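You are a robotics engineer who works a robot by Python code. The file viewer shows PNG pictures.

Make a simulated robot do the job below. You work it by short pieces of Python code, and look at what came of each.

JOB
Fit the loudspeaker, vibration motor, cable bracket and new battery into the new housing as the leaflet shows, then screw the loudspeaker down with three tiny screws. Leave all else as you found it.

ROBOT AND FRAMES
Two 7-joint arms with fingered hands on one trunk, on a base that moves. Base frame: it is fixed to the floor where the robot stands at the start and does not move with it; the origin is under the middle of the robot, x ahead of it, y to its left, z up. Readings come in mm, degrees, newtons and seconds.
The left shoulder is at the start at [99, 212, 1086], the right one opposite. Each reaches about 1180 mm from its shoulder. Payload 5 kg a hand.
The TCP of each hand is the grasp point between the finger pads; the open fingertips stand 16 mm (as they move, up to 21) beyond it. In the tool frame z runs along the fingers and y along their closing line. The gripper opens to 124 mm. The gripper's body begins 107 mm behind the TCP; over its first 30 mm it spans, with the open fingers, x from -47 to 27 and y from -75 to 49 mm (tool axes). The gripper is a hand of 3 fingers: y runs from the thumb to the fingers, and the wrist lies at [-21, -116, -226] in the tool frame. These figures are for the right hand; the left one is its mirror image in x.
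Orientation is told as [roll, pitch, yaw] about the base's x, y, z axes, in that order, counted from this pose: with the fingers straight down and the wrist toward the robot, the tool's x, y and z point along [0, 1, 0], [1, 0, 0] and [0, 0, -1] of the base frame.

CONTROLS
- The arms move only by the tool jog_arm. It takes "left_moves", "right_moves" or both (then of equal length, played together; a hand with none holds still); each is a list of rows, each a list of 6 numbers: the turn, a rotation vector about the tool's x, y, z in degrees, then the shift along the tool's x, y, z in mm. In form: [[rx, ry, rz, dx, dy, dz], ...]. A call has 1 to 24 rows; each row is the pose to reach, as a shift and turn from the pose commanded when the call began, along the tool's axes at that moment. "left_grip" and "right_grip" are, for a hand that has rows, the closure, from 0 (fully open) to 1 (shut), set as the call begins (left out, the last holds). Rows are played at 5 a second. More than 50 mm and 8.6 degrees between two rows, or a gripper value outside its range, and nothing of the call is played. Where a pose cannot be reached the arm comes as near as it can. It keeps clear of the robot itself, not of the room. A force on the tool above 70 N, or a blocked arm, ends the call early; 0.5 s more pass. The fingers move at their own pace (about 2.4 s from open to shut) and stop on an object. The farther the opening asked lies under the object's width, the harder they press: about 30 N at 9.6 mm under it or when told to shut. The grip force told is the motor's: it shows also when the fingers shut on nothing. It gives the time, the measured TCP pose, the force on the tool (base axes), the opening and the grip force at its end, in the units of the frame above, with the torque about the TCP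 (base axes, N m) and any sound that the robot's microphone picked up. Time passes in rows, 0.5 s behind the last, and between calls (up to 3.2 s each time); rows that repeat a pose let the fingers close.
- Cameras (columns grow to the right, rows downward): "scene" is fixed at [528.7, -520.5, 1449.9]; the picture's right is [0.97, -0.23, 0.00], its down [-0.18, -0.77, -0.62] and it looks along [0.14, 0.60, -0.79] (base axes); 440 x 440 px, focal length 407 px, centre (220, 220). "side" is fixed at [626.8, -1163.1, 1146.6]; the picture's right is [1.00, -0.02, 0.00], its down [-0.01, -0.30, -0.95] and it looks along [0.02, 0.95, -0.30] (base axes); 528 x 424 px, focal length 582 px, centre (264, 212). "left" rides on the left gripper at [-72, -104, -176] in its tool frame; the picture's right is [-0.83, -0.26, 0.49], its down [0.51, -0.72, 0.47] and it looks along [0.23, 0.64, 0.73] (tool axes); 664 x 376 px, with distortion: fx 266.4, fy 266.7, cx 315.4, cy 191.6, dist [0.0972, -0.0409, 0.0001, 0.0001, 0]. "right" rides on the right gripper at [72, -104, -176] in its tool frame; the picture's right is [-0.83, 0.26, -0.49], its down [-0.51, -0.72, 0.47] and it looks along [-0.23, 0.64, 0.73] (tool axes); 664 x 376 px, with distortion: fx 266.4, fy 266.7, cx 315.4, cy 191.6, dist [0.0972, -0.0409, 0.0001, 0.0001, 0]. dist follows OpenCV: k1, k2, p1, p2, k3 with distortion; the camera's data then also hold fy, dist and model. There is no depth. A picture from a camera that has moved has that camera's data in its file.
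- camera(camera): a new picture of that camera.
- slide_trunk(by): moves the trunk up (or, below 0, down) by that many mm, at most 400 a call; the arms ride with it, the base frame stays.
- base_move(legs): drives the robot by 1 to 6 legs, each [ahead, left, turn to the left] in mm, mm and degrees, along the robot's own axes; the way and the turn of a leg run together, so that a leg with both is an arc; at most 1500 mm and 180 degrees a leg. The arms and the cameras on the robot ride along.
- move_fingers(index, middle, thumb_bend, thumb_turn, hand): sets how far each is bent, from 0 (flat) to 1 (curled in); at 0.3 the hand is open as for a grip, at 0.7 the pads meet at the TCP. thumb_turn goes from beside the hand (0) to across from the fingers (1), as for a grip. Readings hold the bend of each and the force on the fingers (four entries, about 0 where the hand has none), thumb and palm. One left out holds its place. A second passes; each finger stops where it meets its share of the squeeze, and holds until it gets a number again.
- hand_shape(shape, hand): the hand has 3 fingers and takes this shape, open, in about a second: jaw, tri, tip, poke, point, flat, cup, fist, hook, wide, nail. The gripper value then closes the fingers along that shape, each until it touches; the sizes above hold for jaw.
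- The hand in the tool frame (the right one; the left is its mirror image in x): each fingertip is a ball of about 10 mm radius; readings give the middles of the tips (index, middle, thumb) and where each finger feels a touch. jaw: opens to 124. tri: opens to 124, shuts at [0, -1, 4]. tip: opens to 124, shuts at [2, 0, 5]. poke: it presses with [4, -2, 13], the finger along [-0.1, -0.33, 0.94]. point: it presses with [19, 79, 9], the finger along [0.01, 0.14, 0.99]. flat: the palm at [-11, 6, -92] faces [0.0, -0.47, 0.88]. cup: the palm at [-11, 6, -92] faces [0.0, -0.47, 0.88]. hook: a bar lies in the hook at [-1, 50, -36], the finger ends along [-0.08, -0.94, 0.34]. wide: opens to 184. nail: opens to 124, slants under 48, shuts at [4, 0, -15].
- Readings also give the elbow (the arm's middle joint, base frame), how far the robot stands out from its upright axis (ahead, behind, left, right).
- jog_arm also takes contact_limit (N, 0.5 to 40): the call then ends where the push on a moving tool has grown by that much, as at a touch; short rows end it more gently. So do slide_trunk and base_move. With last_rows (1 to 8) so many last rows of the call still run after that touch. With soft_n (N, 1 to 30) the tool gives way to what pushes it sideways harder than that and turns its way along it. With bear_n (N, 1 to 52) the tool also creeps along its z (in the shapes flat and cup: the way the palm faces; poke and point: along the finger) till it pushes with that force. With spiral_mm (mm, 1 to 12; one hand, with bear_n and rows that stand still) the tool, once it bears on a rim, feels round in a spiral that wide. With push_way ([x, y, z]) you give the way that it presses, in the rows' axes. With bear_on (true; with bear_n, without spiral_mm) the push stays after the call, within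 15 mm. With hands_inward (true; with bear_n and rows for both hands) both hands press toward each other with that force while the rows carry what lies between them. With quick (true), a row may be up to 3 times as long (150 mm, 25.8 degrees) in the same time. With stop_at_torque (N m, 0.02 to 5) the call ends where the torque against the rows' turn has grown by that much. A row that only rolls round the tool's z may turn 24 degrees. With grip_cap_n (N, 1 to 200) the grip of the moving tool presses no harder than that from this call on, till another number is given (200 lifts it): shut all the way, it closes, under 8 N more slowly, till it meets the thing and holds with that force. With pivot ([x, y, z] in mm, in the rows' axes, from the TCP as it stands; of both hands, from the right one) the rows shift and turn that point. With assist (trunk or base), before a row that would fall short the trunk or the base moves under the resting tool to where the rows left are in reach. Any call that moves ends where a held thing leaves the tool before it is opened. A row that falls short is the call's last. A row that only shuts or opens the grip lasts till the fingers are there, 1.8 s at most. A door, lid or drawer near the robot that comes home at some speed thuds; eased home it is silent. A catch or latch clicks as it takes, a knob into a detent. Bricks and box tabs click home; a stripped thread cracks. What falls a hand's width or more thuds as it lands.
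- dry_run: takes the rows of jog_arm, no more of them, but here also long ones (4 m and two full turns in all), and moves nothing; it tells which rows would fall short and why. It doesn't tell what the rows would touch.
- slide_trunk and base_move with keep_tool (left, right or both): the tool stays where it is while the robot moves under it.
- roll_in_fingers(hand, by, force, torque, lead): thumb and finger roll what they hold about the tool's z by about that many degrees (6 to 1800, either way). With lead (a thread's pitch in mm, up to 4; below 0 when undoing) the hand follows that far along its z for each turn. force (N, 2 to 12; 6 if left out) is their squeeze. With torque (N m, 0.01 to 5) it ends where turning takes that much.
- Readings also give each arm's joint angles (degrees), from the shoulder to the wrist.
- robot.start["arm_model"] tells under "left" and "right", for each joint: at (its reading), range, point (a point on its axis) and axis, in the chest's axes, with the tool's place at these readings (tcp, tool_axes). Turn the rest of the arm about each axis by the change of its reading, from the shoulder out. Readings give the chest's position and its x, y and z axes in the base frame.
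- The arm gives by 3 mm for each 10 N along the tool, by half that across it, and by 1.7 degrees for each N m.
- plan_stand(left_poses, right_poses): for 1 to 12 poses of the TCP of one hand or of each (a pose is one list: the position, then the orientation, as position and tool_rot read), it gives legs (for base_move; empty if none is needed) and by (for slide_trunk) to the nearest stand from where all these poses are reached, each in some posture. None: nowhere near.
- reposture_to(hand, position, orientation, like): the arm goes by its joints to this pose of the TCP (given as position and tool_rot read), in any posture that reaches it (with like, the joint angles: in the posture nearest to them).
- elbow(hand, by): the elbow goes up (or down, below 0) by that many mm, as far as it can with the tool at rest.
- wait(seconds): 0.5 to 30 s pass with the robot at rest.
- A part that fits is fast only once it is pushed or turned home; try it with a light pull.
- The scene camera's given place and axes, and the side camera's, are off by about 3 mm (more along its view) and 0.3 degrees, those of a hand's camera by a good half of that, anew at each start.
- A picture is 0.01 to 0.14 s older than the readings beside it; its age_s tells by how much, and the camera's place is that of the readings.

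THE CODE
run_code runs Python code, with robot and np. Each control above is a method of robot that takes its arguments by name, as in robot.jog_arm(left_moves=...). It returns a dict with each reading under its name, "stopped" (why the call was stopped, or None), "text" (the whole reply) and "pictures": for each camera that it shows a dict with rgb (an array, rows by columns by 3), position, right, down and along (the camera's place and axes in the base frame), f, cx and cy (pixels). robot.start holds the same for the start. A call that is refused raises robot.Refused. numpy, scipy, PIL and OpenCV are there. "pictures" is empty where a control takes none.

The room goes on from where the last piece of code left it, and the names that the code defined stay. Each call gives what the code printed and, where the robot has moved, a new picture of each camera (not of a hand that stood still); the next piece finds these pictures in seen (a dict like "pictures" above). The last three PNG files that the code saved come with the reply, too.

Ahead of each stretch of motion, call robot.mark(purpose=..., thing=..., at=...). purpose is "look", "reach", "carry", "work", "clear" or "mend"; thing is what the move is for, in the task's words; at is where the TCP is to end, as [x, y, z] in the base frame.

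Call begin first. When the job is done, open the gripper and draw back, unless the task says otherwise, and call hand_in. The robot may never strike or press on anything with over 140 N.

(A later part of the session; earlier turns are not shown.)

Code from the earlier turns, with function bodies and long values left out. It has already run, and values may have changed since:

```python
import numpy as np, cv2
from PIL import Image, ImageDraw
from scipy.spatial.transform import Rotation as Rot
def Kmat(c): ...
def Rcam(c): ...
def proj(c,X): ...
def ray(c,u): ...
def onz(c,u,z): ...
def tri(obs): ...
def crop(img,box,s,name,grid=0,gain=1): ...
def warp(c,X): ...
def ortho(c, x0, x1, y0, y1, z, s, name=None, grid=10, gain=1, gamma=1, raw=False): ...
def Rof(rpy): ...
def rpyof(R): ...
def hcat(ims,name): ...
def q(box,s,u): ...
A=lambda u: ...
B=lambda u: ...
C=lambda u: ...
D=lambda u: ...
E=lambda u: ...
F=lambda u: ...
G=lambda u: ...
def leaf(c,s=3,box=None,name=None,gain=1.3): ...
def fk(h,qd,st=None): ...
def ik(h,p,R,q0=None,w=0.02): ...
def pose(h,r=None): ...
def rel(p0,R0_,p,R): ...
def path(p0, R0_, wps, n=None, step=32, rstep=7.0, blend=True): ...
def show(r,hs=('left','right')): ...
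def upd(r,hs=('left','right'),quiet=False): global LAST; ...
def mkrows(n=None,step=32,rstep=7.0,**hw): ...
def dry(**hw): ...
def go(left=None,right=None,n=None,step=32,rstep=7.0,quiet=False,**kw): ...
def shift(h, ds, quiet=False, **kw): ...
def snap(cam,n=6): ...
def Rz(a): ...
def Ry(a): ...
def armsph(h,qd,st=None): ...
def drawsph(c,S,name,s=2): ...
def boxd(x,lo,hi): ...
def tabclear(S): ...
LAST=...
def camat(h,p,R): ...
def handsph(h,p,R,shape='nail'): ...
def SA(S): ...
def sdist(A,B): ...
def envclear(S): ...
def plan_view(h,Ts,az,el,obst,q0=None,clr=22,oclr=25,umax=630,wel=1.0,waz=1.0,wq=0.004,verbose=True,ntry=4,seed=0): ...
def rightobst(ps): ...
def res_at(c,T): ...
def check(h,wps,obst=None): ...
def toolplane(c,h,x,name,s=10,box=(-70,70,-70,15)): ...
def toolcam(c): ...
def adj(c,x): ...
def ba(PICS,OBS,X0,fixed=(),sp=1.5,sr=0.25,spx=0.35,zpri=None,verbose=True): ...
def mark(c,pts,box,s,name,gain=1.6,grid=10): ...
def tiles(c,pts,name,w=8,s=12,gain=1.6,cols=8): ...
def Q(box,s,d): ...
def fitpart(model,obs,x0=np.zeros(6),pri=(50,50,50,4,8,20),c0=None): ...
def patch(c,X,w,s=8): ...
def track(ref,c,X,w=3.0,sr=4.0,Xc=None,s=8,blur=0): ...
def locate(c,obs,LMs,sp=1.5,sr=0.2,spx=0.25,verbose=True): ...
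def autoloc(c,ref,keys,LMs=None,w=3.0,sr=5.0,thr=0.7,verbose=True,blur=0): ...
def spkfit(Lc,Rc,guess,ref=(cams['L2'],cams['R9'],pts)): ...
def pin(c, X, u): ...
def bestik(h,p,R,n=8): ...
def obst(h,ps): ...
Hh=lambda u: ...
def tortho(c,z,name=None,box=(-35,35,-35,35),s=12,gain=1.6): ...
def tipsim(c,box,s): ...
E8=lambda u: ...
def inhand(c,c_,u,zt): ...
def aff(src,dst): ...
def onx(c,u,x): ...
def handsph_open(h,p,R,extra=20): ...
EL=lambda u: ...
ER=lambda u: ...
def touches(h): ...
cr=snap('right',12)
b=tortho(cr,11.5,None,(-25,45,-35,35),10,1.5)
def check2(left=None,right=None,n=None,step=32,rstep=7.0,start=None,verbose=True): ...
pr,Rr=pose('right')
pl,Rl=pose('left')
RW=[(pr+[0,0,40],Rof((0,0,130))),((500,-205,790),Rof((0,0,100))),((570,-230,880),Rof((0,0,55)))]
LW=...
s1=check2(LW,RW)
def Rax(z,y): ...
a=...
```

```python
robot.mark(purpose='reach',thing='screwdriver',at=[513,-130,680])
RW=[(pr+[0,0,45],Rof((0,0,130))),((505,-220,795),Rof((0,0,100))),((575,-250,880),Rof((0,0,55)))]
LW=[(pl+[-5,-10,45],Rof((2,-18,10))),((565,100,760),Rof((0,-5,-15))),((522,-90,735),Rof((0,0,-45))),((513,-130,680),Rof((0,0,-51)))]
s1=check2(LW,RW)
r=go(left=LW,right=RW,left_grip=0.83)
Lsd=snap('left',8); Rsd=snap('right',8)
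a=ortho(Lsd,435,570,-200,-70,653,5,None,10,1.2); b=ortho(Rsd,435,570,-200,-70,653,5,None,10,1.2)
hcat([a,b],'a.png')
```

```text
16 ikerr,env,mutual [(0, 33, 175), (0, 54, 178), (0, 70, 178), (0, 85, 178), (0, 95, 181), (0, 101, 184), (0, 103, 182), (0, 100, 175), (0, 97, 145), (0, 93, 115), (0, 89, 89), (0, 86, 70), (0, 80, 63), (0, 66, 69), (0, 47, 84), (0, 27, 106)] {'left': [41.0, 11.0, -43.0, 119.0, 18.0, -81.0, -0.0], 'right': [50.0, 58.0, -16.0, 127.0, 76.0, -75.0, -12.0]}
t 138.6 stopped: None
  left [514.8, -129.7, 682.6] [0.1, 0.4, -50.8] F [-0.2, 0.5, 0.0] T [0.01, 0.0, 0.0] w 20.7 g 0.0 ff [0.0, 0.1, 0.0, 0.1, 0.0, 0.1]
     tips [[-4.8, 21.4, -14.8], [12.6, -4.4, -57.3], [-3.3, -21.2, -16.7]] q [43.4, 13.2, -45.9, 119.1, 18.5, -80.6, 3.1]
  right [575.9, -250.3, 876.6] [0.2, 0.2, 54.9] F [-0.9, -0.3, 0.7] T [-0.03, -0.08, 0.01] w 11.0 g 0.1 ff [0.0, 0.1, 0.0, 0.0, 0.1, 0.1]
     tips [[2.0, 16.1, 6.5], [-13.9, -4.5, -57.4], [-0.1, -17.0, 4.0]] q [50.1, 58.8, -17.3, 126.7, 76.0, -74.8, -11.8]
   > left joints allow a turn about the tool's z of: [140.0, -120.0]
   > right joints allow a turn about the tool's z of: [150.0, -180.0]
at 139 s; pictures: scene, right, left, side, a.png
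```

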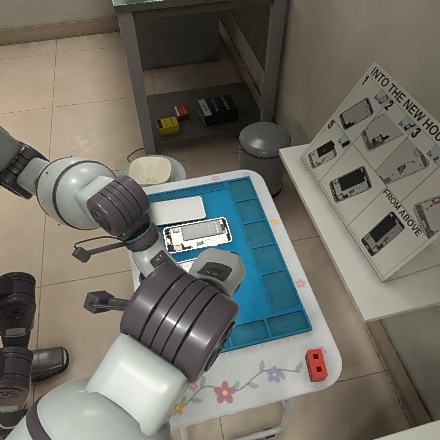

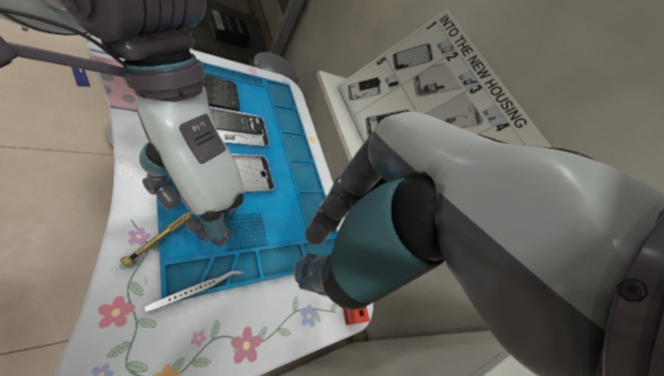

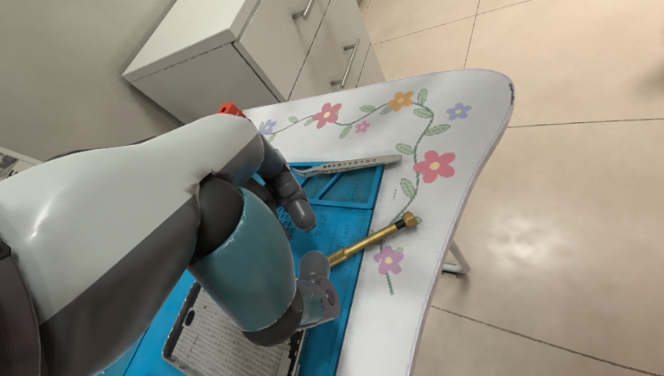

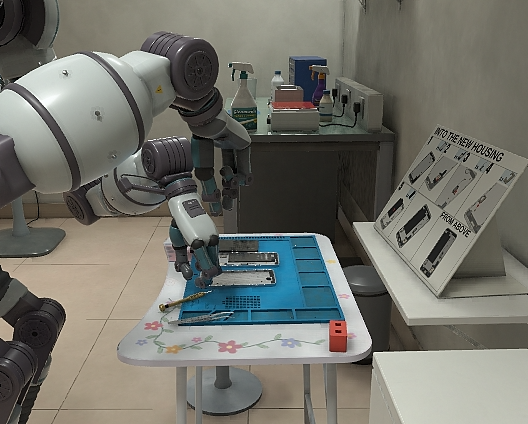

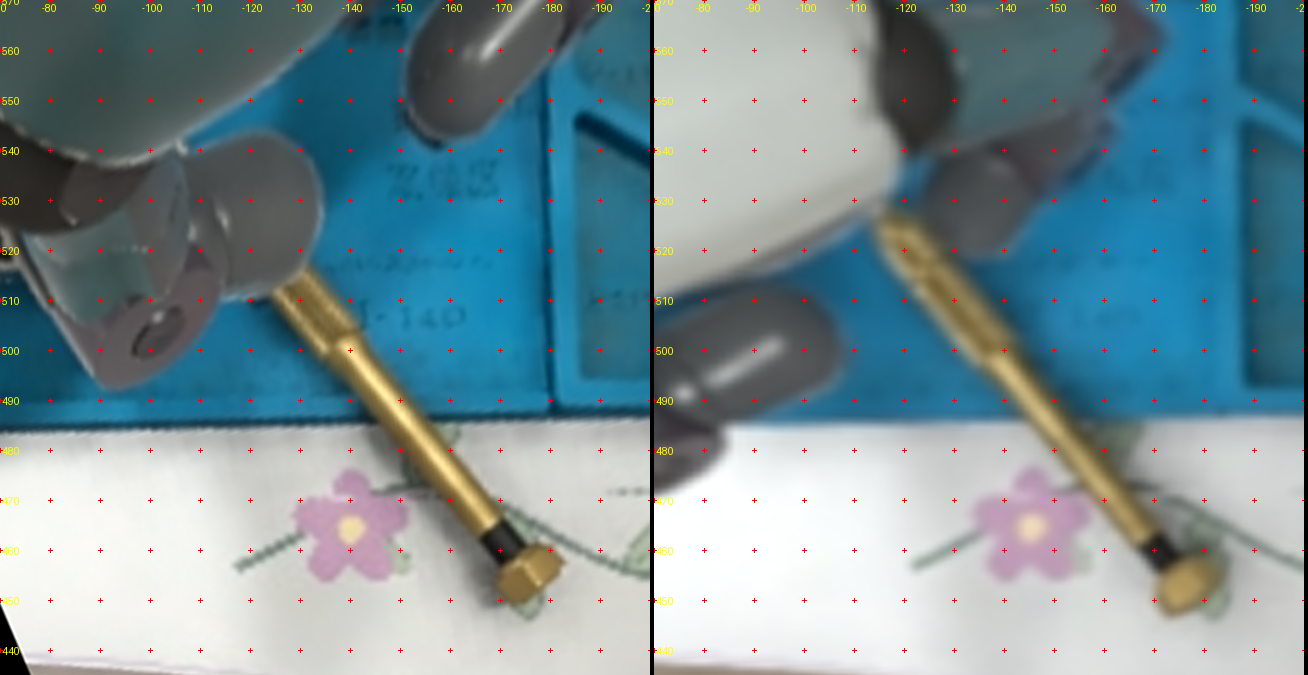

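```python
robot.mark(purpose='reach',thing='screwdriver',at=[514,-127,643.5])
r=shift('left',[(-0.4,1.6,-14),(-0.7,2.7,-28),(-0.7,2.7,-34)])
r=shift('left',[(0,0,-1.5),(0,0,-3),(0,0,-4.5),(0,0,-6),(0,0,-7.5)],contact_limit=3)
c=snap('left',6); a=crop(c['rgb'],(270,180,450,330),6,'a.png',10,1.4)
```

```text
t 139.6 stopped: None
  left [513.8, -126.8, 645.6] [0.0, 0.3, -50.7] F [-0.1, 0.2, 0.0] T [0.02, -0.01, -0.03] w 20.7 g 0.0 ff [0.1, 0.0, 0.0, 0.1, 0.0, 0.1]
     tips [[-4.8, 21.4, -14.8], [12.6, -4.4, -57.3], [-3.3, -21.2, -16.7]] q [41.7, 14.1, -46.3, 116.3, 17.9, -76.0, 2.1]
   > left joints allow a turn about the tool's z of: [140.0, -120.0]
t 141.0 stopped: stopped in row 5 (left hand): the force on the tool changed by as much as was asked; the commanded pose now lies on the row's line, as far along as the tool got
  left [514.7, -128.1, 643.5] [-0.1, 0.2, -50.7] F [-0.1, -0.7, 2.1] T [-0.02, -0.03, -0.01] w 21.6 g 0.1 ff [1.9, 0.0, 0.0, 0.0, 0.0, 0.0]
     tips [[-4.8, 21.4, -14.8], [12.6, -4.4, -57.3], [-3.1, -21.6, -16.4]] q [41.6, 14.1, -46.3, 116.1, 17.8, -75.7, 2.0]
   > left_touch: [[-10.2, 14.7, -5.1], -, -]
   > left joints allow a turn about the tool's z of: [140.0, -120.0]
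   > stopped in row 5 (left hand): the force on the tool changed by as much as was asked; the commanded pose now lies on the row's line, as far along as the tool got
at 141 s; pictures: scene, left, side, a.png
```

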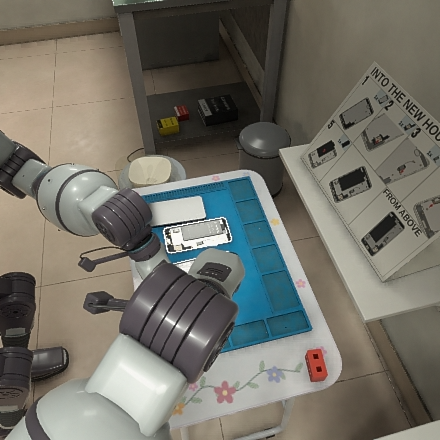

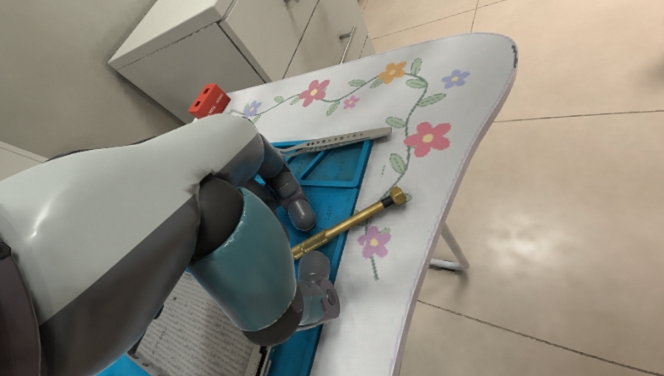

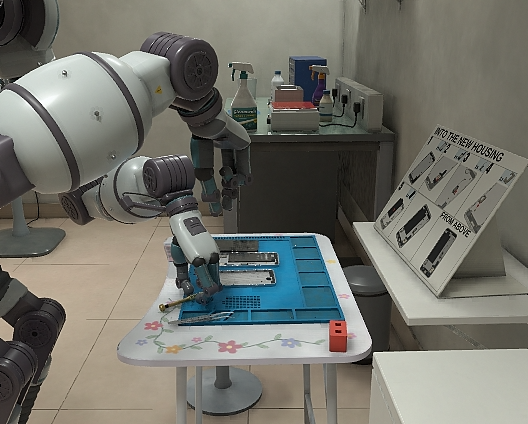

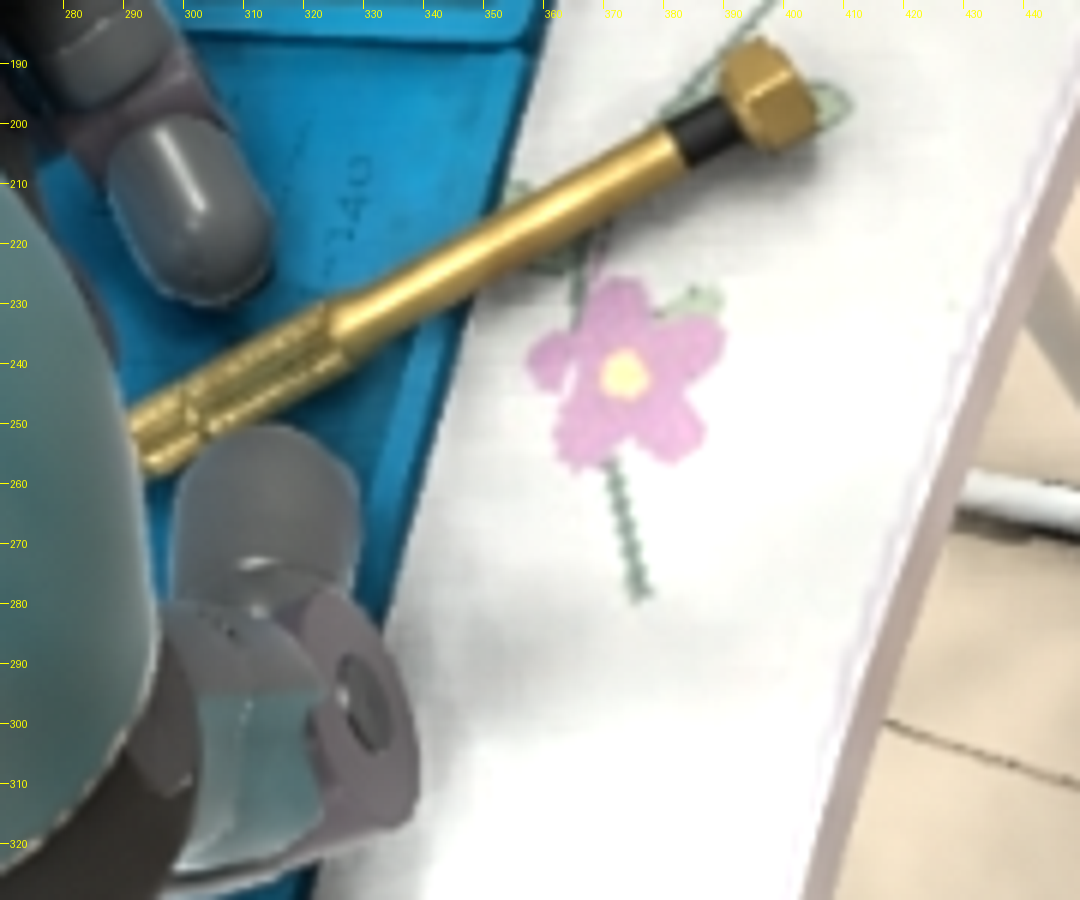

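```python
r=upd(robot.jog_arm(left_moves=[[0,0,0,0,0,0]]*3,left_grip=1.0,grip_cap_n=6,bear_n=4),('left',))
w=LAST['left_width']
if w>3:
    robot.mark(purpose='carry',thing='screwdriver',at=[514,-128,660])
    r=shift('left',[(0,0,4),(0,0,10),(0,0,16)])
c=snap('left',6); a=crop(c['rgb'],(270,170,450,320),6,'a.png',10,1.4)
```

```text
t 143.2 stopped: None
  left [514.3, -127.3, 643.4] [-0.1, 0.2, -50.7] F [-0.3, 0.8, 5.3] T [-0.06, 0.05, 0.07] w 3.0 g 6.4 ff [7.1, 0.0, 0.0, 0.0, 5.5, 0.0]
     tips [[-6.4, 10.5, -15.2], [12.6, -4.1, -69.1], [-3.0, -13.3, -16.8]] q [41.5, 14.1, -46.3, 116.1, 17.8, -75.6, 2.0]
   > left_mean force: [0.88, 1.01, 3.91]
   > left_touch: [[-6.6, 4.7, -10.4], -, [-0.9, -5.0, -9.3]]
   > right_mean force: [-0.32, 0.22, -0.14]
   > left joints allow a turn about the tool's z of: [140.0, -120.0]
at 143 s; pictures: scene, left, side, a.png
```

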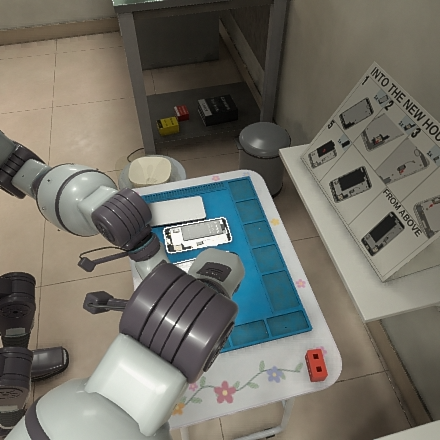

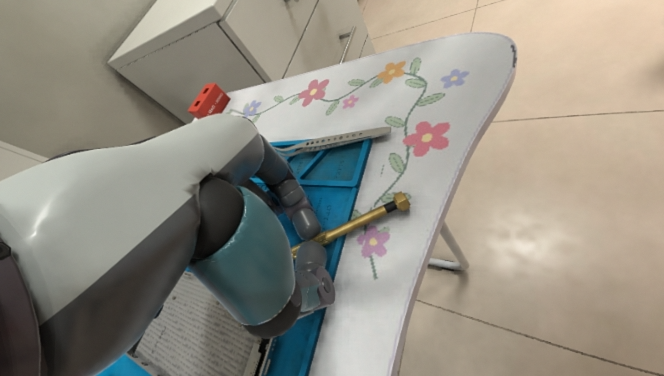

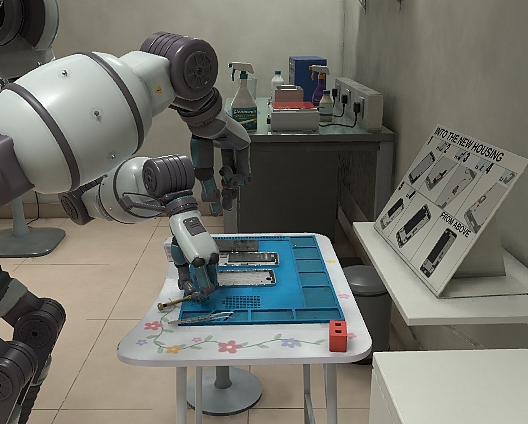

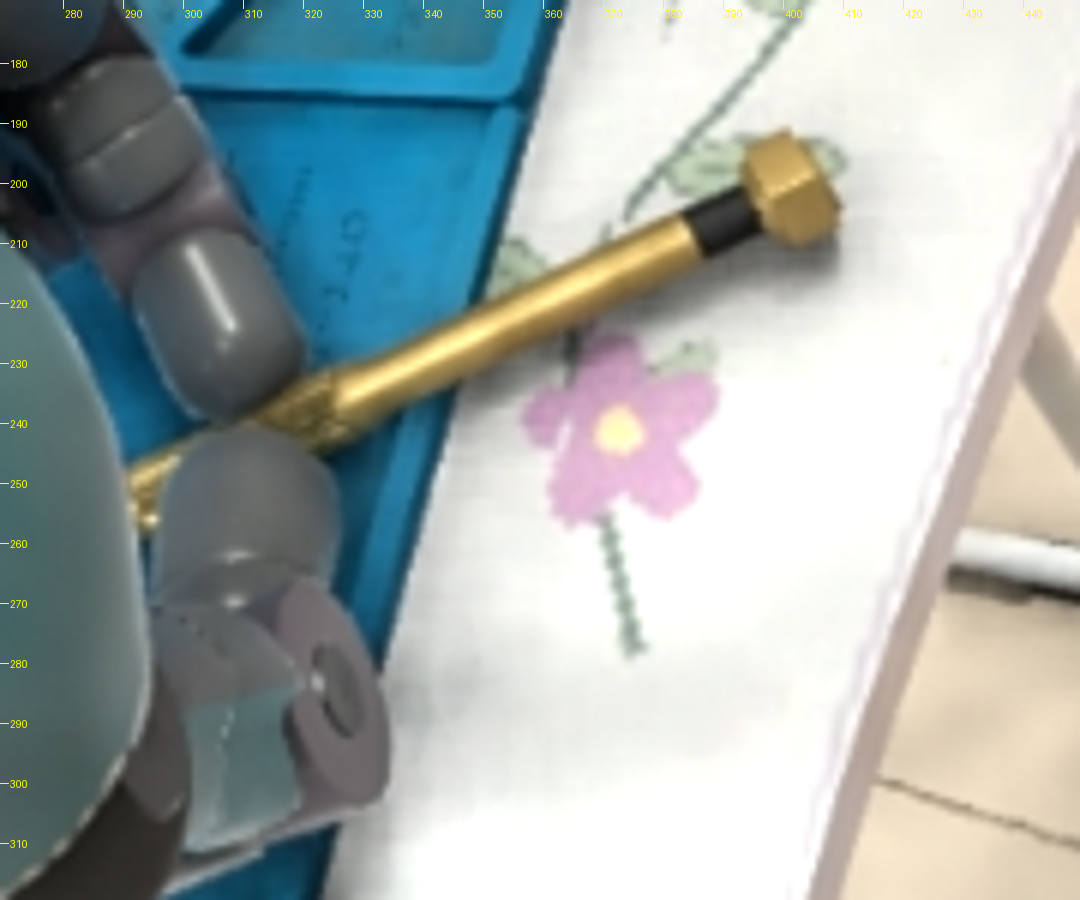

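```python
robot.mark(purpose='carry',thing='screwdriver',at=[514,-128,660])
r=shift('left',[(0,0,4),(0,0,10),(0,0,17)])
c=snap('left',6); a=crop(c['rgb'],(270,170,450,320),5,None,10,1.4)
cd=snap('side',8); b=crop(cd['rgb'],(140,250,240,330),8,None,10,1.3); hcat([a,b],'a.png')
```

```text
t 144.3 stopped: None
  left [513.8, -127.0, 659.6] [0.0, 0.3, -50.7] F [0.6, 0.5, -0.4] T [0.0, -0.02, 0.01] w 2.0 g 6.5 ff [4.2, 0.0, 0.1, 0.0, 4.6, 0.0]
     tips [[-5.9, 9.3, -14.6], [12.4, -3.1, -71.5], [-3.0, -13.3, -16.8]] q [42.1, 13.9, -46.1, 117.6, 18.1, -77.6, 2.4]
   > left_touch: [[-2.6, 2.8, -8.1], -, [-2.0, -4.9, -9.5]]
   > left joints allow a turn about the tool's z of: [140.0, -120.0]
at 144 s; pictures: scene, left, side, a.png
```

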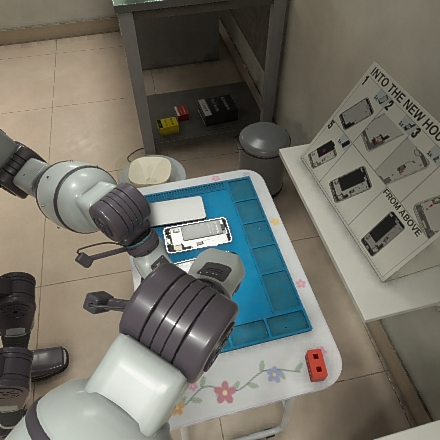

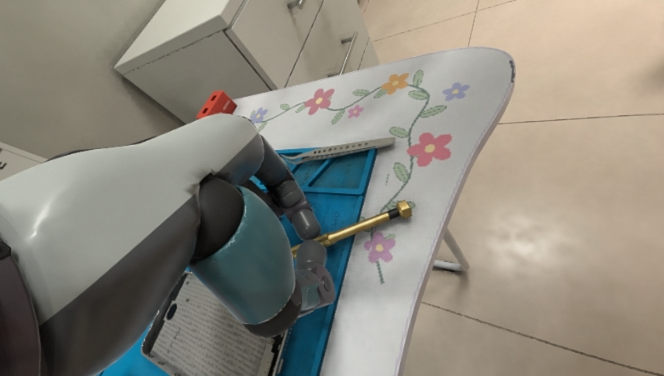

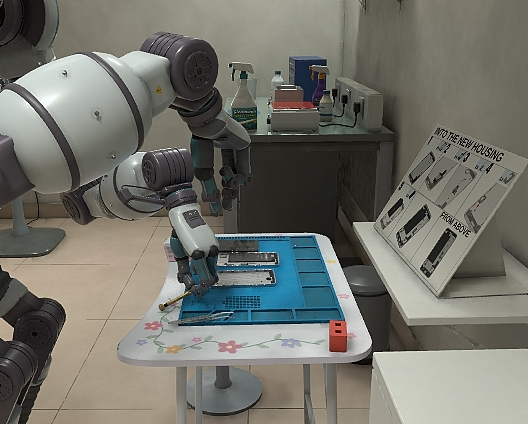

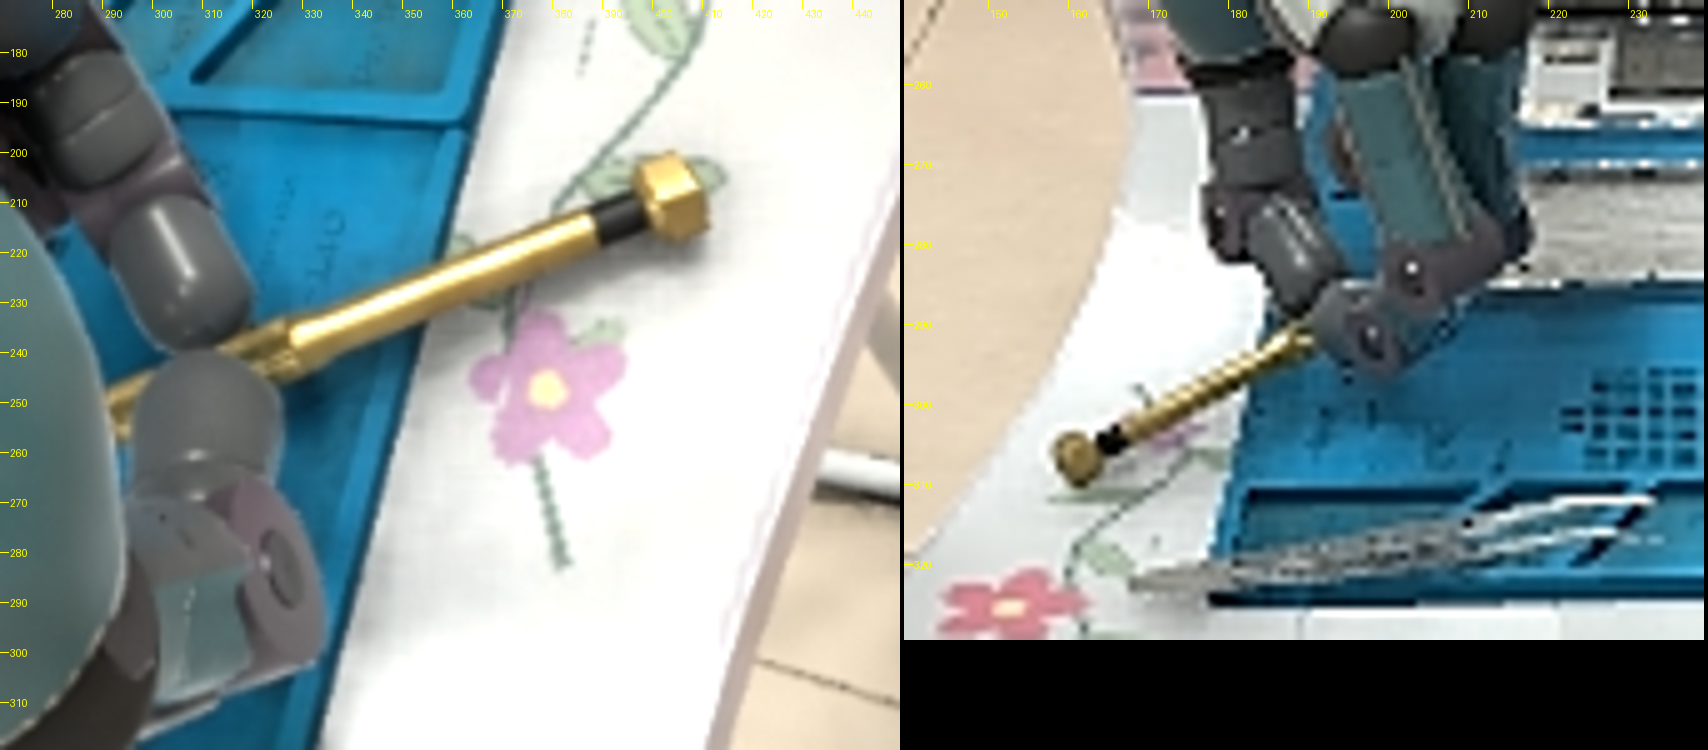

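```python
r=upd(robot.jog_arm(left_moves=[[0,0,0,0,0,0]]*2,left_grip=1.0,grip_cap_n=14),('left',))
c0_=snap('left',4)
p,R=pose('left')
print(R@np.array([0,1,0]), (R@Rot.from_euler('y',-10,degrees=True).as_matrix())@np.array([-1,0,0]))
```

```text
t 145.0 stopped: None
  left [513.8, -127.1, 659.7] [0.0, 0.3, -50.7] F [0.2, 0.0, 0.6] T [0.01, -0.01, 0.02] w 0.6 g 14.0 ff [11.7, 0.0, 0.0, 0.0, 12.2, 0.0]
     tips [[-6.1, 8.7, -14.1], [12.4, -3.1, -71.5], [-2.2, -11.8, -18.3]] q [42.1, 13.9, -46.0, 117.6, 18.1, -77.6, 2.4]
   > left_mean force: [-0.33, 0.29, 0.21]
   > left_touch: [[-2.4, 1.5, -8.0], -, [-2.1, -5.5, -8.4]]
   > right_mean force: [-0.08, -0.24, -0.21]
   > left joints allow a turn about the tool's z of: [140.0, -120.0]
[ 0.63 -0.77 -0.01] [-0.76 -0.62  0.17]
at 145 s; pictures: scene, side
```

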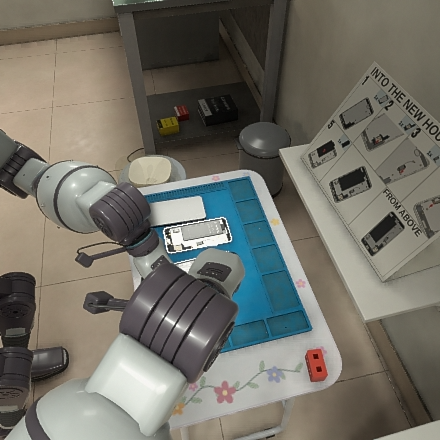

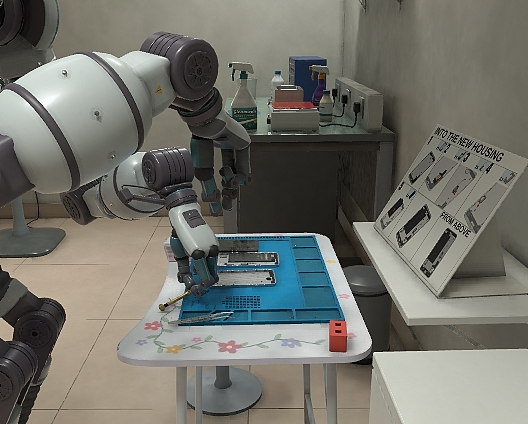

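```python
r=upd(robot.jog_arm(left_moves=[[0,-4,0,0,0,-1],[0,-9,0,0,0,-2],[0,-14,0,0,0,-3]],pivot=[-2.3,-2,-8.2]),('left',))
c=snap('left',6); a=crop(c['rgb'],(280,170,440,300),4,None,10,1.4); a0=crop(c0_['rgb'],(280,170,440,300),4,None,10,1.4)
cd=snap('side',8); b=crop(cd['rgb'],(140,250,240,330),6,None,10,1.3); hcat([a0,a,b],'a.png')
```

```text
t 146.0 stopped: None
  left [511.9, -128.5, 662.9] [-14.1, 0.0, -50.8] F [0.2, 0.4, 1.5] T [-0.02, -0.01, 0.0] w 0.3 g 14.4 ff [11.8, 0.0, 0.1, 0.0, 12.2, 0.0]
     tips [[-6.1, 8.7, -14.1], [12.4, -3.1, -71.5], [-2.2, -11.8, -18.3]] q [42.0, 13.9, -40.0, 114.3, 33.7, -76.3, 1.7]
   > left_touch: [[-2.5, 2.1, -7.9], -, [-3.1, -4.7, -9.5]]
   > left joints allow a turn about the tool's z of: [160.0, -110.0]
at 146 s; pictures: scene, left, side, a.png
```

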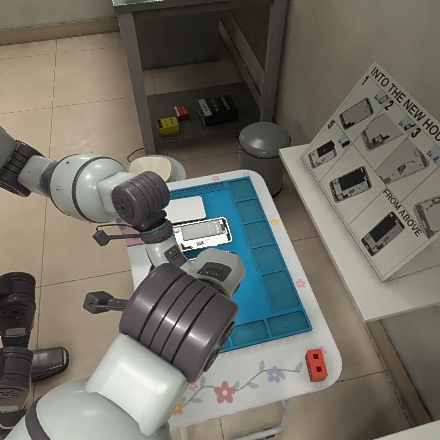

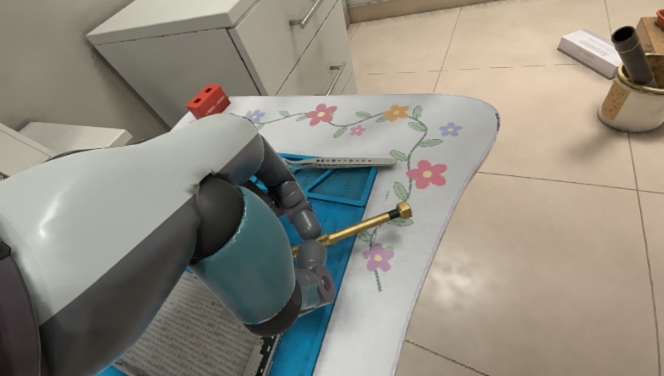

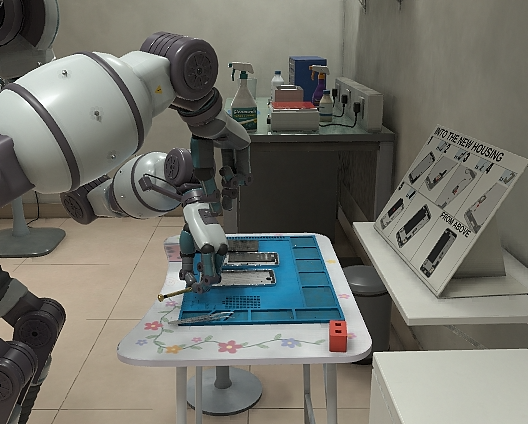

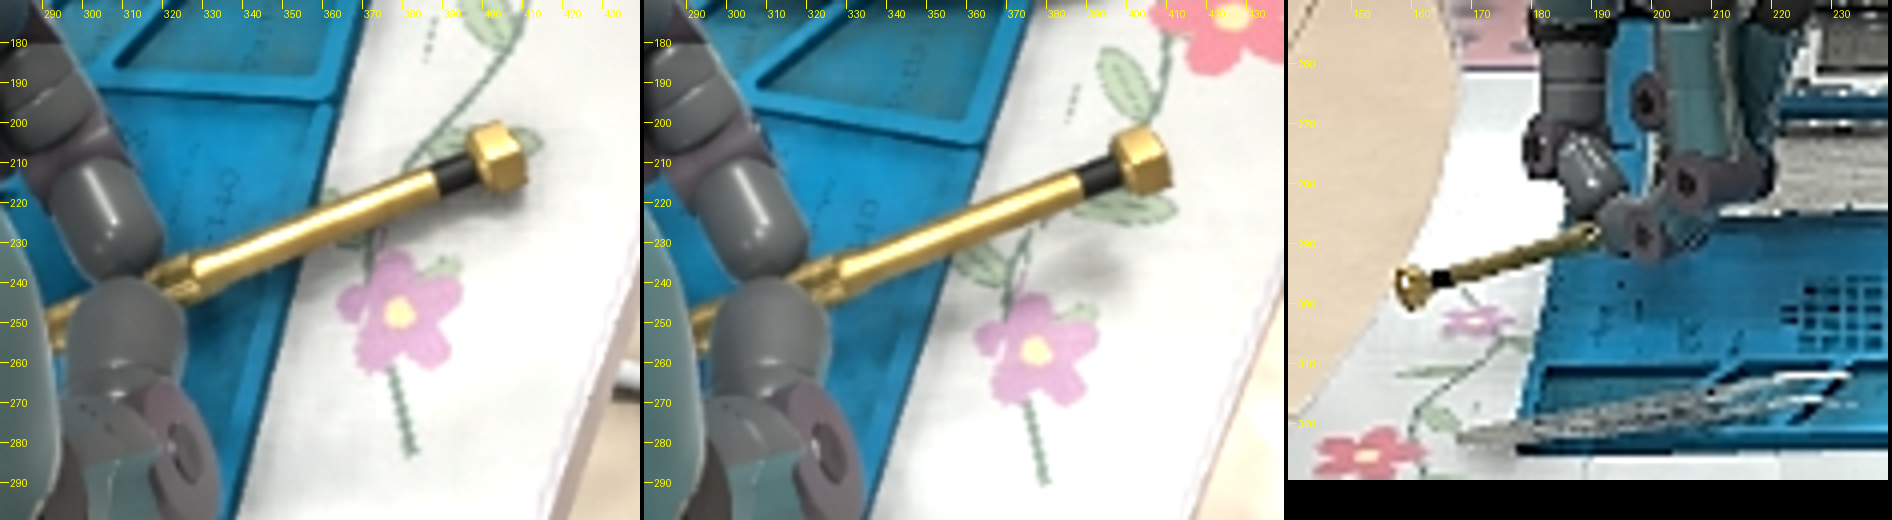

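```python
Lh1=snap('left',8); Rh1=snap('right',8); Sh1=cd
a=crop(Rh1['rgb'],(90,180,250,300),6,'a.png',10,1.4)
```

```text
at 146 s; pictures: a.png
```

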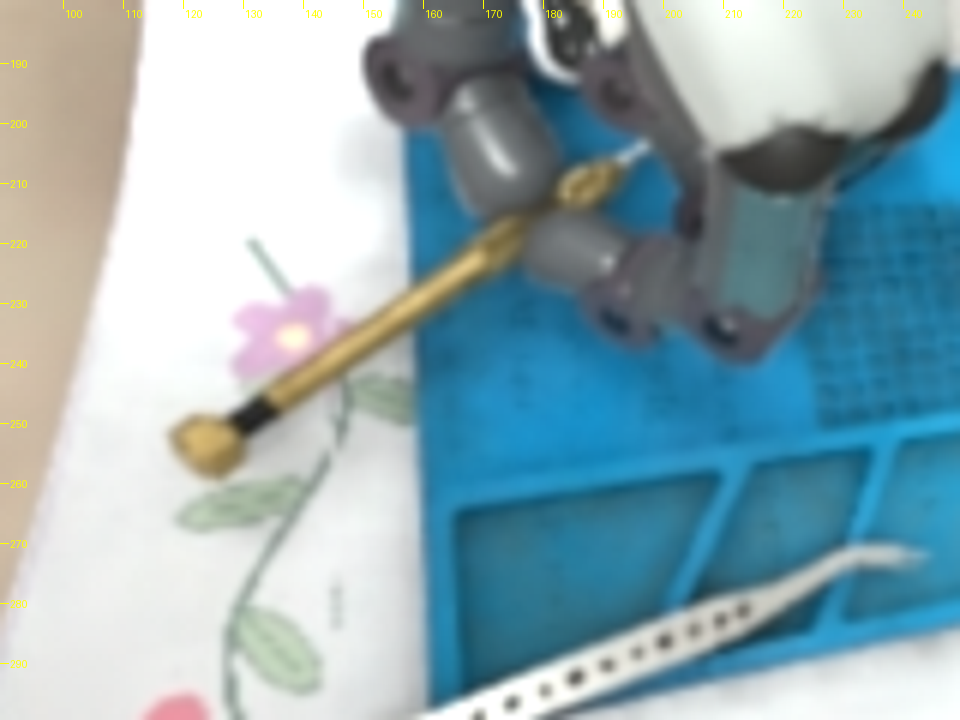

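```python
uL_n=q((280,170,440,300),4,(1101-644,180)); uL_k=q((280,170,440,300),4,(838-644,269))
uR_n=q((90,180,250,300),6,(253,414)); uR_k=q((90,180,250,300),6,(478,260))
uS_n=q((140,250,240,330),6,(1441-1288,278))
p,R=pose('left')
for o in ([(Lh1,uL_n),(Rh1,uR_n)],[(Lh1,uL_n),(Sh1,uS_n)],[(Lh1,uL_n),(Rh1,uR_n),(Sh1,uS_n)],[(Lh1,uL_k),(Rh1,uR_k)]):
    X,e=tri(o); print(X,e,R.T@(X-p))
```

```text
[ 457.77 -168.12  672.39] [array([-0.33, -0.04]), array([-0.24,  0.02])] [-67.28  -3.51   7.12]
[ 459.18 -168.31  671.7 ] [array([-2.16, -0.17]), array([-0.79,  0.12])] [-66.17  -2.47   7.55]
[ 458.76 -168.05  671.78] [array([-1.68,  0.19]), array([0.8 , 0.01]), array([-0.99,  0.02])] [-66.35  -2.94   7.51]
[ 498.08 -137.86  673.02] [array([1.28, 0.  ]), array([ 0.77, -0.39])] [-18.59  -1.48  -5.77]
at 146 s; pictures: none, as the robot has not moved
```

```python
PIN_L=np.array([-2.5,-1.4,-8.8]); DL=np.array([-64.2,-1.8,16.1]); DL/=np.linalg.norm(DL); S_L=47
RHo=Rof((-84,0,5)); pinW=np.array([545,-90,775.]); pLo=pinW-RHo@PIN_L; dW=RHo@DL; print(dW)
RRo=Rax(-dW,(np.cos(np.radians(50)),np.sin(np.radians(50)),0)); print(rpyof(RRo))
def rpose(s): return pinW+dW*(s-S_L)-RRo@np.array([1.5,-1.3,0])
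pl,Rl=pose('left'); pr,Rr=pose('right')
LW=[(pl+[3,3,30],Rof((-24,0,-46))),((530,-110,745),Rof((-55,0,-22))),(pLo,RHo)]
RW=[((570,-215,905),Rof((-3,0,54))),((555,-160,905),Rax(-dW*.7+[0,0,-.3],RRo[:,1])),(rpose(152),RRo)]
s1=check2(LW,RW,rstep=6); s2=check2(None,[(rpose(106),RRo)],start=s1)
robot.mark(purpose='carry',thing='screwdriver',at=[float(x) for x in pLo])
r=go(left=LW,right=RW,rstep=6,right_grip=0.79)
Lh2=snap('left',8); Rh2=snap('right',8)
a=crop(Lh2['rgb'],(280,120,520,300),4,None,10,1.4); b=crop(Rh2['rgb'],(220,190,400,370),4,None,10,1.4); hcat([a,b],'a.png')
```

```text
[ 0.   -0.34  0.94]
[ 13.85 -14.76  46.41]
17 ikerr,env,mutual [(0, 23, 117), (0, 34, 114), (0, 43, 113), (0, 50, 115), (0, 57, 117), (0, 64, 119), (0, 68, 120), (0, 65, 122), (0, 64, 125), (0, 63, 128), (0, 64, 131), (0, 67, 133), (0, 69, 131), (0, 68, 125), (0, 70, 116), (0, 73, 107), (0, 66, 97)] {'left': [14.0, -4.0, -9.0, 117.0, 64.0, -44.0, 18.0], 'right': [42.0, 49.0, -16.0, 132.0, 71.0, -64.0, 1.0]}
2 ikerr,env,mutual [(0, 192, 75), (0, 171, 52)] {'left': [14.0, -4.0, -9.0, 117.0, 64.0, -44.0, 18.0], 'right': [39.0, 46.0, -19.0, 131.0, 67.0, -61.0, -1.0]}
t 149.9 stopped: None
  left [548.4, -98.5, 770.2] [-84.1, -0.2, 4.9] F [-0.4, -1.1, -1.1] T [0.01, 0.01, 0.05] w 0.2 g 14.0 ff [12.3, 0.0, 0.1, 0.0, 12.5, 0.0]
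     tips [[-6.1, 8.7, -14.1], [12.4, -3.1, -71.5], [-2.2, -11.8, -18.3]] q [18.7, 13.5, -22.6, 117.1, 63.1, -26.3, 32.1]
  right [546.6, -127.4, 874.5] [13.6, -14.6, 46.3] F [-0.2, -0.1, 1.0] T [0.0, -0.02, 0.0] w 23.3 g 0.1 ff [0.1, 0.0, 0.0, 0.0, 0.0, 0.1]
     tips [[1.7, 22.0, 6.1], [-12.9, -3.6, -55.7], [0.0, -23.5, 3.7]] q [41.9, 49.1, -16.0, 132.7, 70.7, -63.3, 1.8]
   > left_touch: [[-3.1, 2.0, -7.6], -, [-2.9, -5.4, -8.9]]
   > left joints allow a turn about the tool's z of: [10.0, -30.0]
   > right joints allow a turn about the tool's z of: [80.0, -200.0]
at 150 s; pictures: scene, right, left, side, a.png
```

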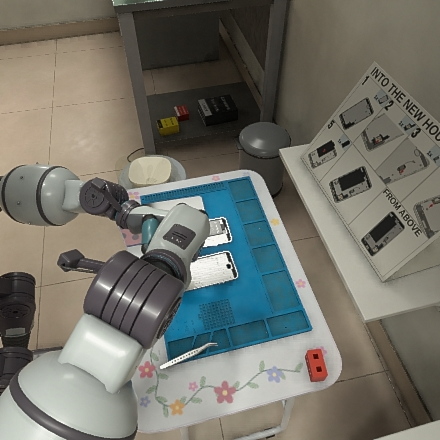

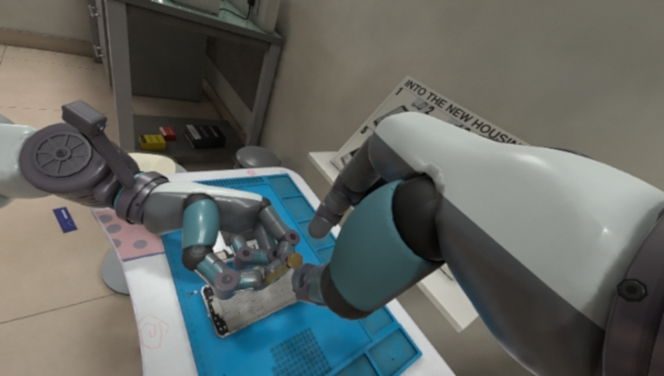

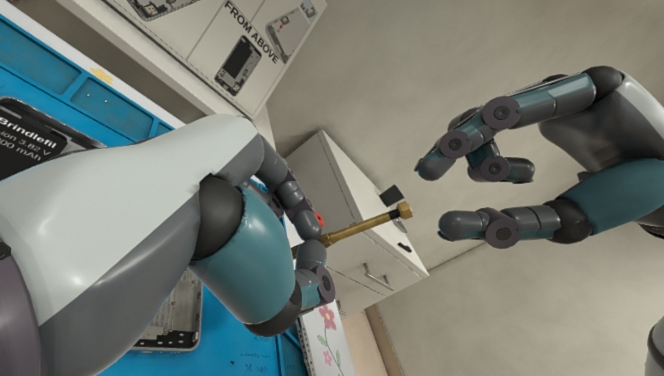

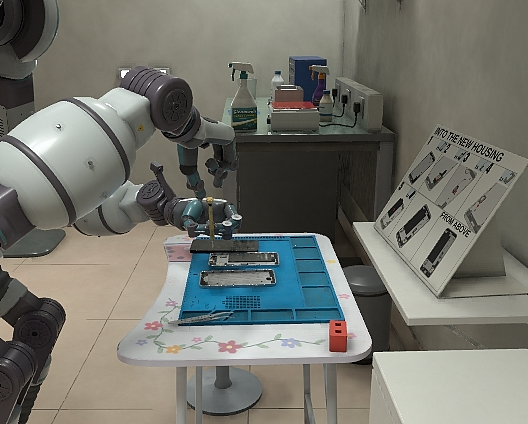

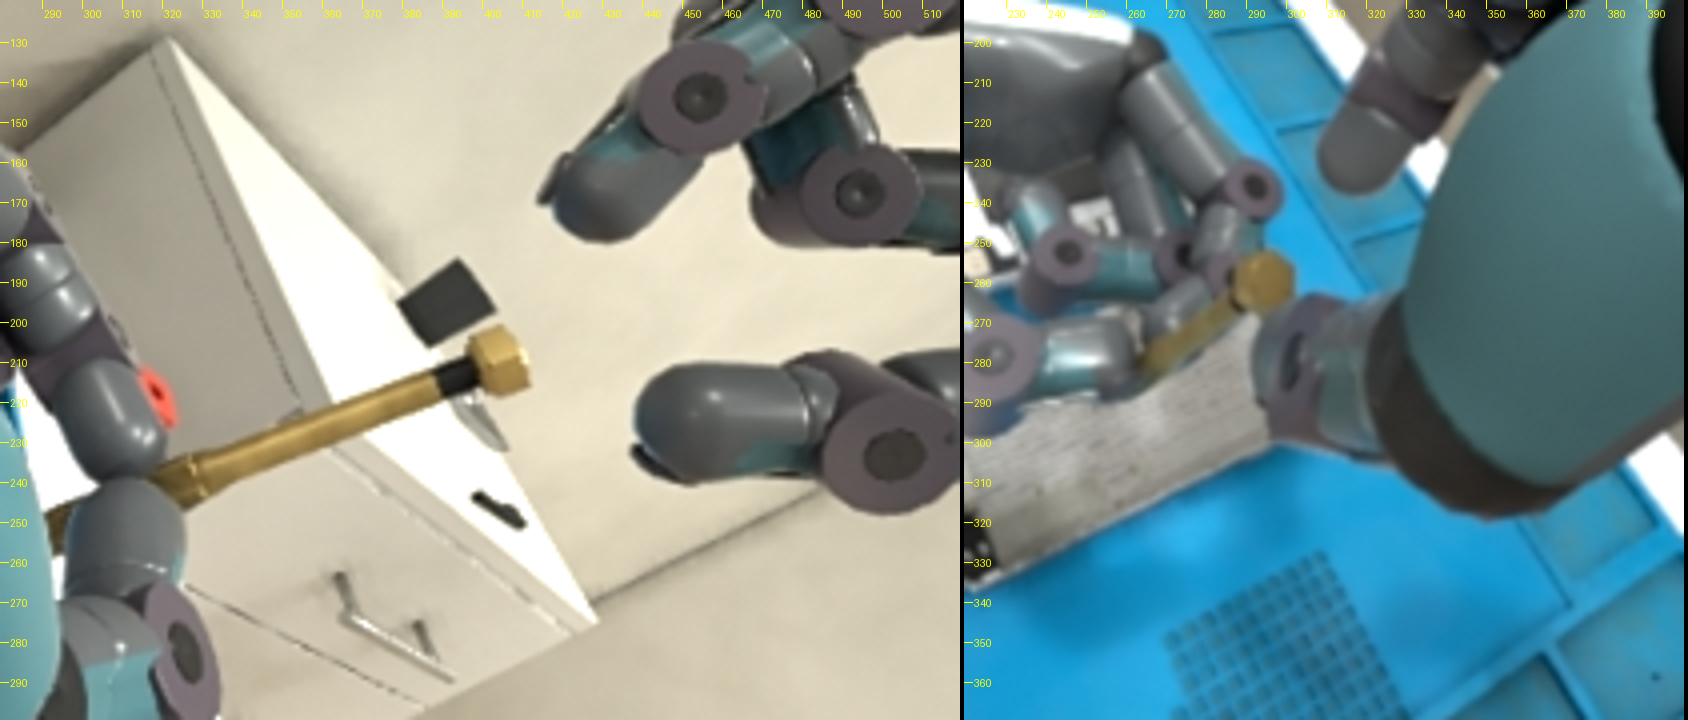

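```python
pr,Rr=pose('right'); pl,Rl=pose('left')
T=[pr+Rr@np.array(t) for t in LAST['right_fingertips']]
def circ(im,c,box,s,X,r,col='red'):
    d=ImageDraw.Draw(im); v=X-c['position']; v/=np.linalg.norm(v); e1=np.cross(v,[0,0,1.]); e1/=np.linalg.norm(e1); e2=np.cross(v,e1)
    a=np.linspace(0,2*np.pi,40); u=(proj(c,X+r*(np.cos(a)[:,None]*e1+np.sin(a)[:,None]*e2))+.5-box[:2])*s
    for p_ in u: d.ellipse([p_[0]-1,p_[1]-1,p_[0]+1,p_[1]+1],fill=col)
def drv(s): return pl+Rl@(PIN_L+DL*(s-S_L))
Sh2=snap('side',8)
ims=[]
for c,box,s in ((Lh2,(370,140,480,250),8),(Rh2,(250,205,340,295),9)):
    im=mark(c,{'n':drv(113),'c':drv(121),'k':drv(63)},box,s,None,1.4)
    circ(im,c,box,s,T[0],9.5); circ(im,c,box,s,T[2],11); ims.append(im)
hcat(ims,'a.png')
```

```text
at 150 s; pictures: a.png
```

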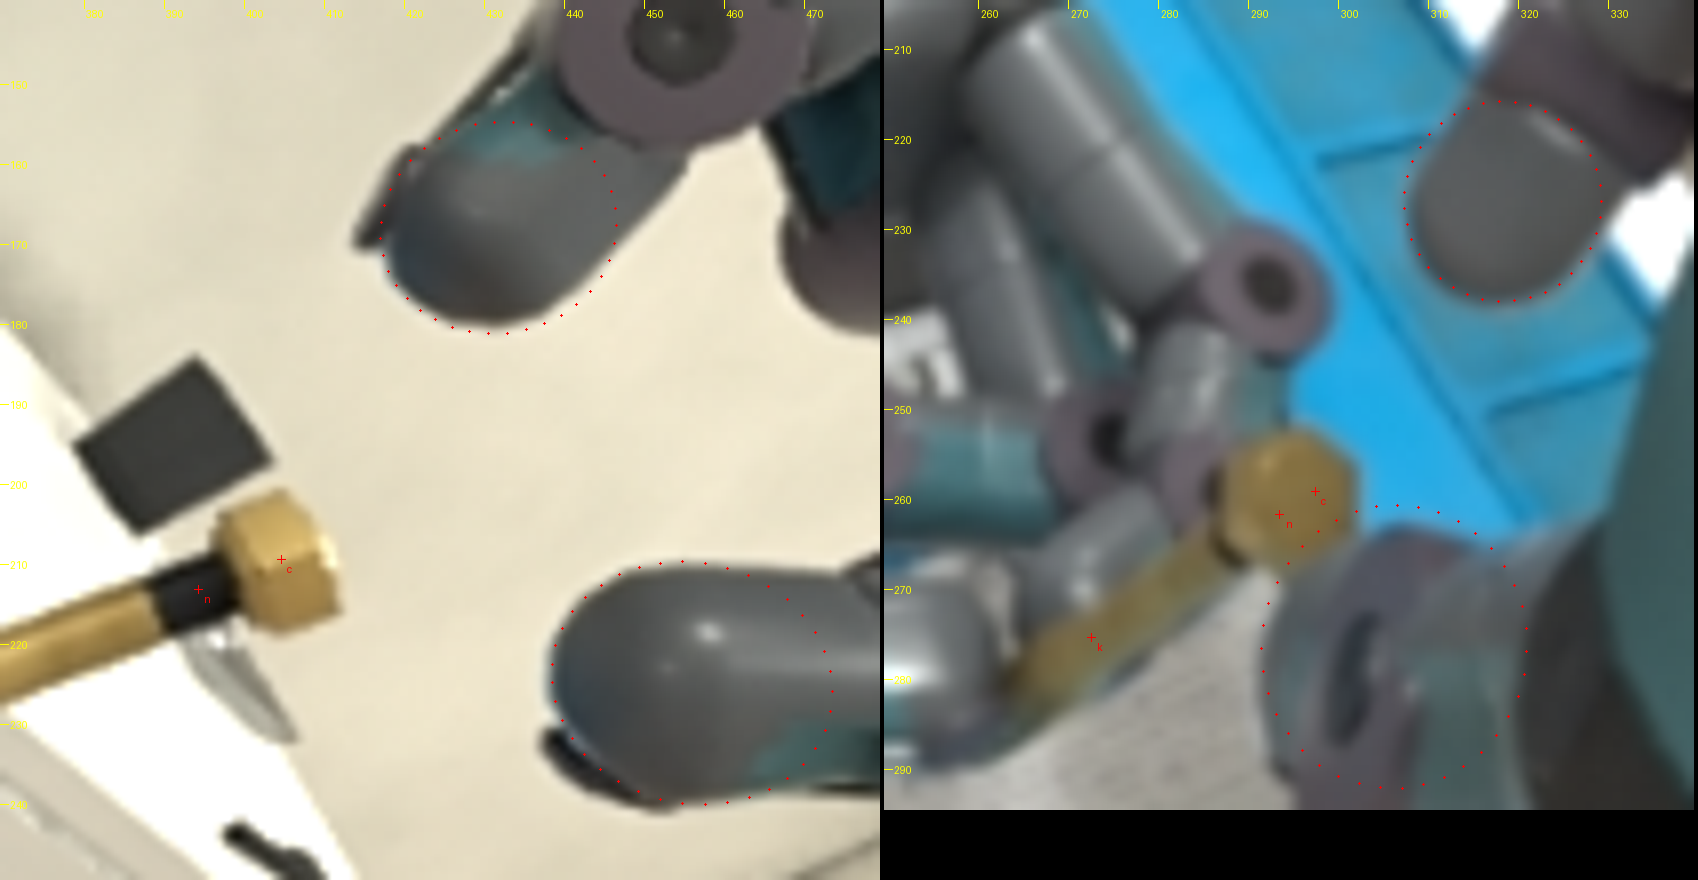

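```python
Xc,e=tri([(Lh2,(404.0,209.8)),(Rh2,(294.8,260.2))]); print(Xc,e,Rr.T@(Xc-pr))
Xk,e=tri([(Lh2,uL_k),(Rh2,(268,277.8))]); print(Xk,e,Rr.T@(Xk-pr))
print(Rr.T@(drv(121)-pr),Rr.T@(drv(63)-pr),Rr.T@(drv(47)-pr))
d=Xc-drv(47); d/=np.linalg.norm(d); print(d,Rr.T@d, Rr.T@(Xc-Xk)/np.linalg.norm(Xc-Xk))
```

```text
[ 544.81 -114.64  842.11] [array([-0.13,  1.14]), array([ 0.53, -0.83])] [ 1.98 -0.43 34.8 ]
[544.18 -93.99 785.69] [array([-0.16,  2.81]), array([ 1.38, -1.64])] [ 2.6  -0.63 94.88]
[ 0.63  0.11 33.57] [ 0.68  0.34 91.56] [  0.7    0.4  107.56]
[-0.02 -0.34  0.94] [ 0.02 -0.01 -1.  ] [-0.01  0.   -1.  ]
at 150 s; pictures: none, as the robot has not moved
```

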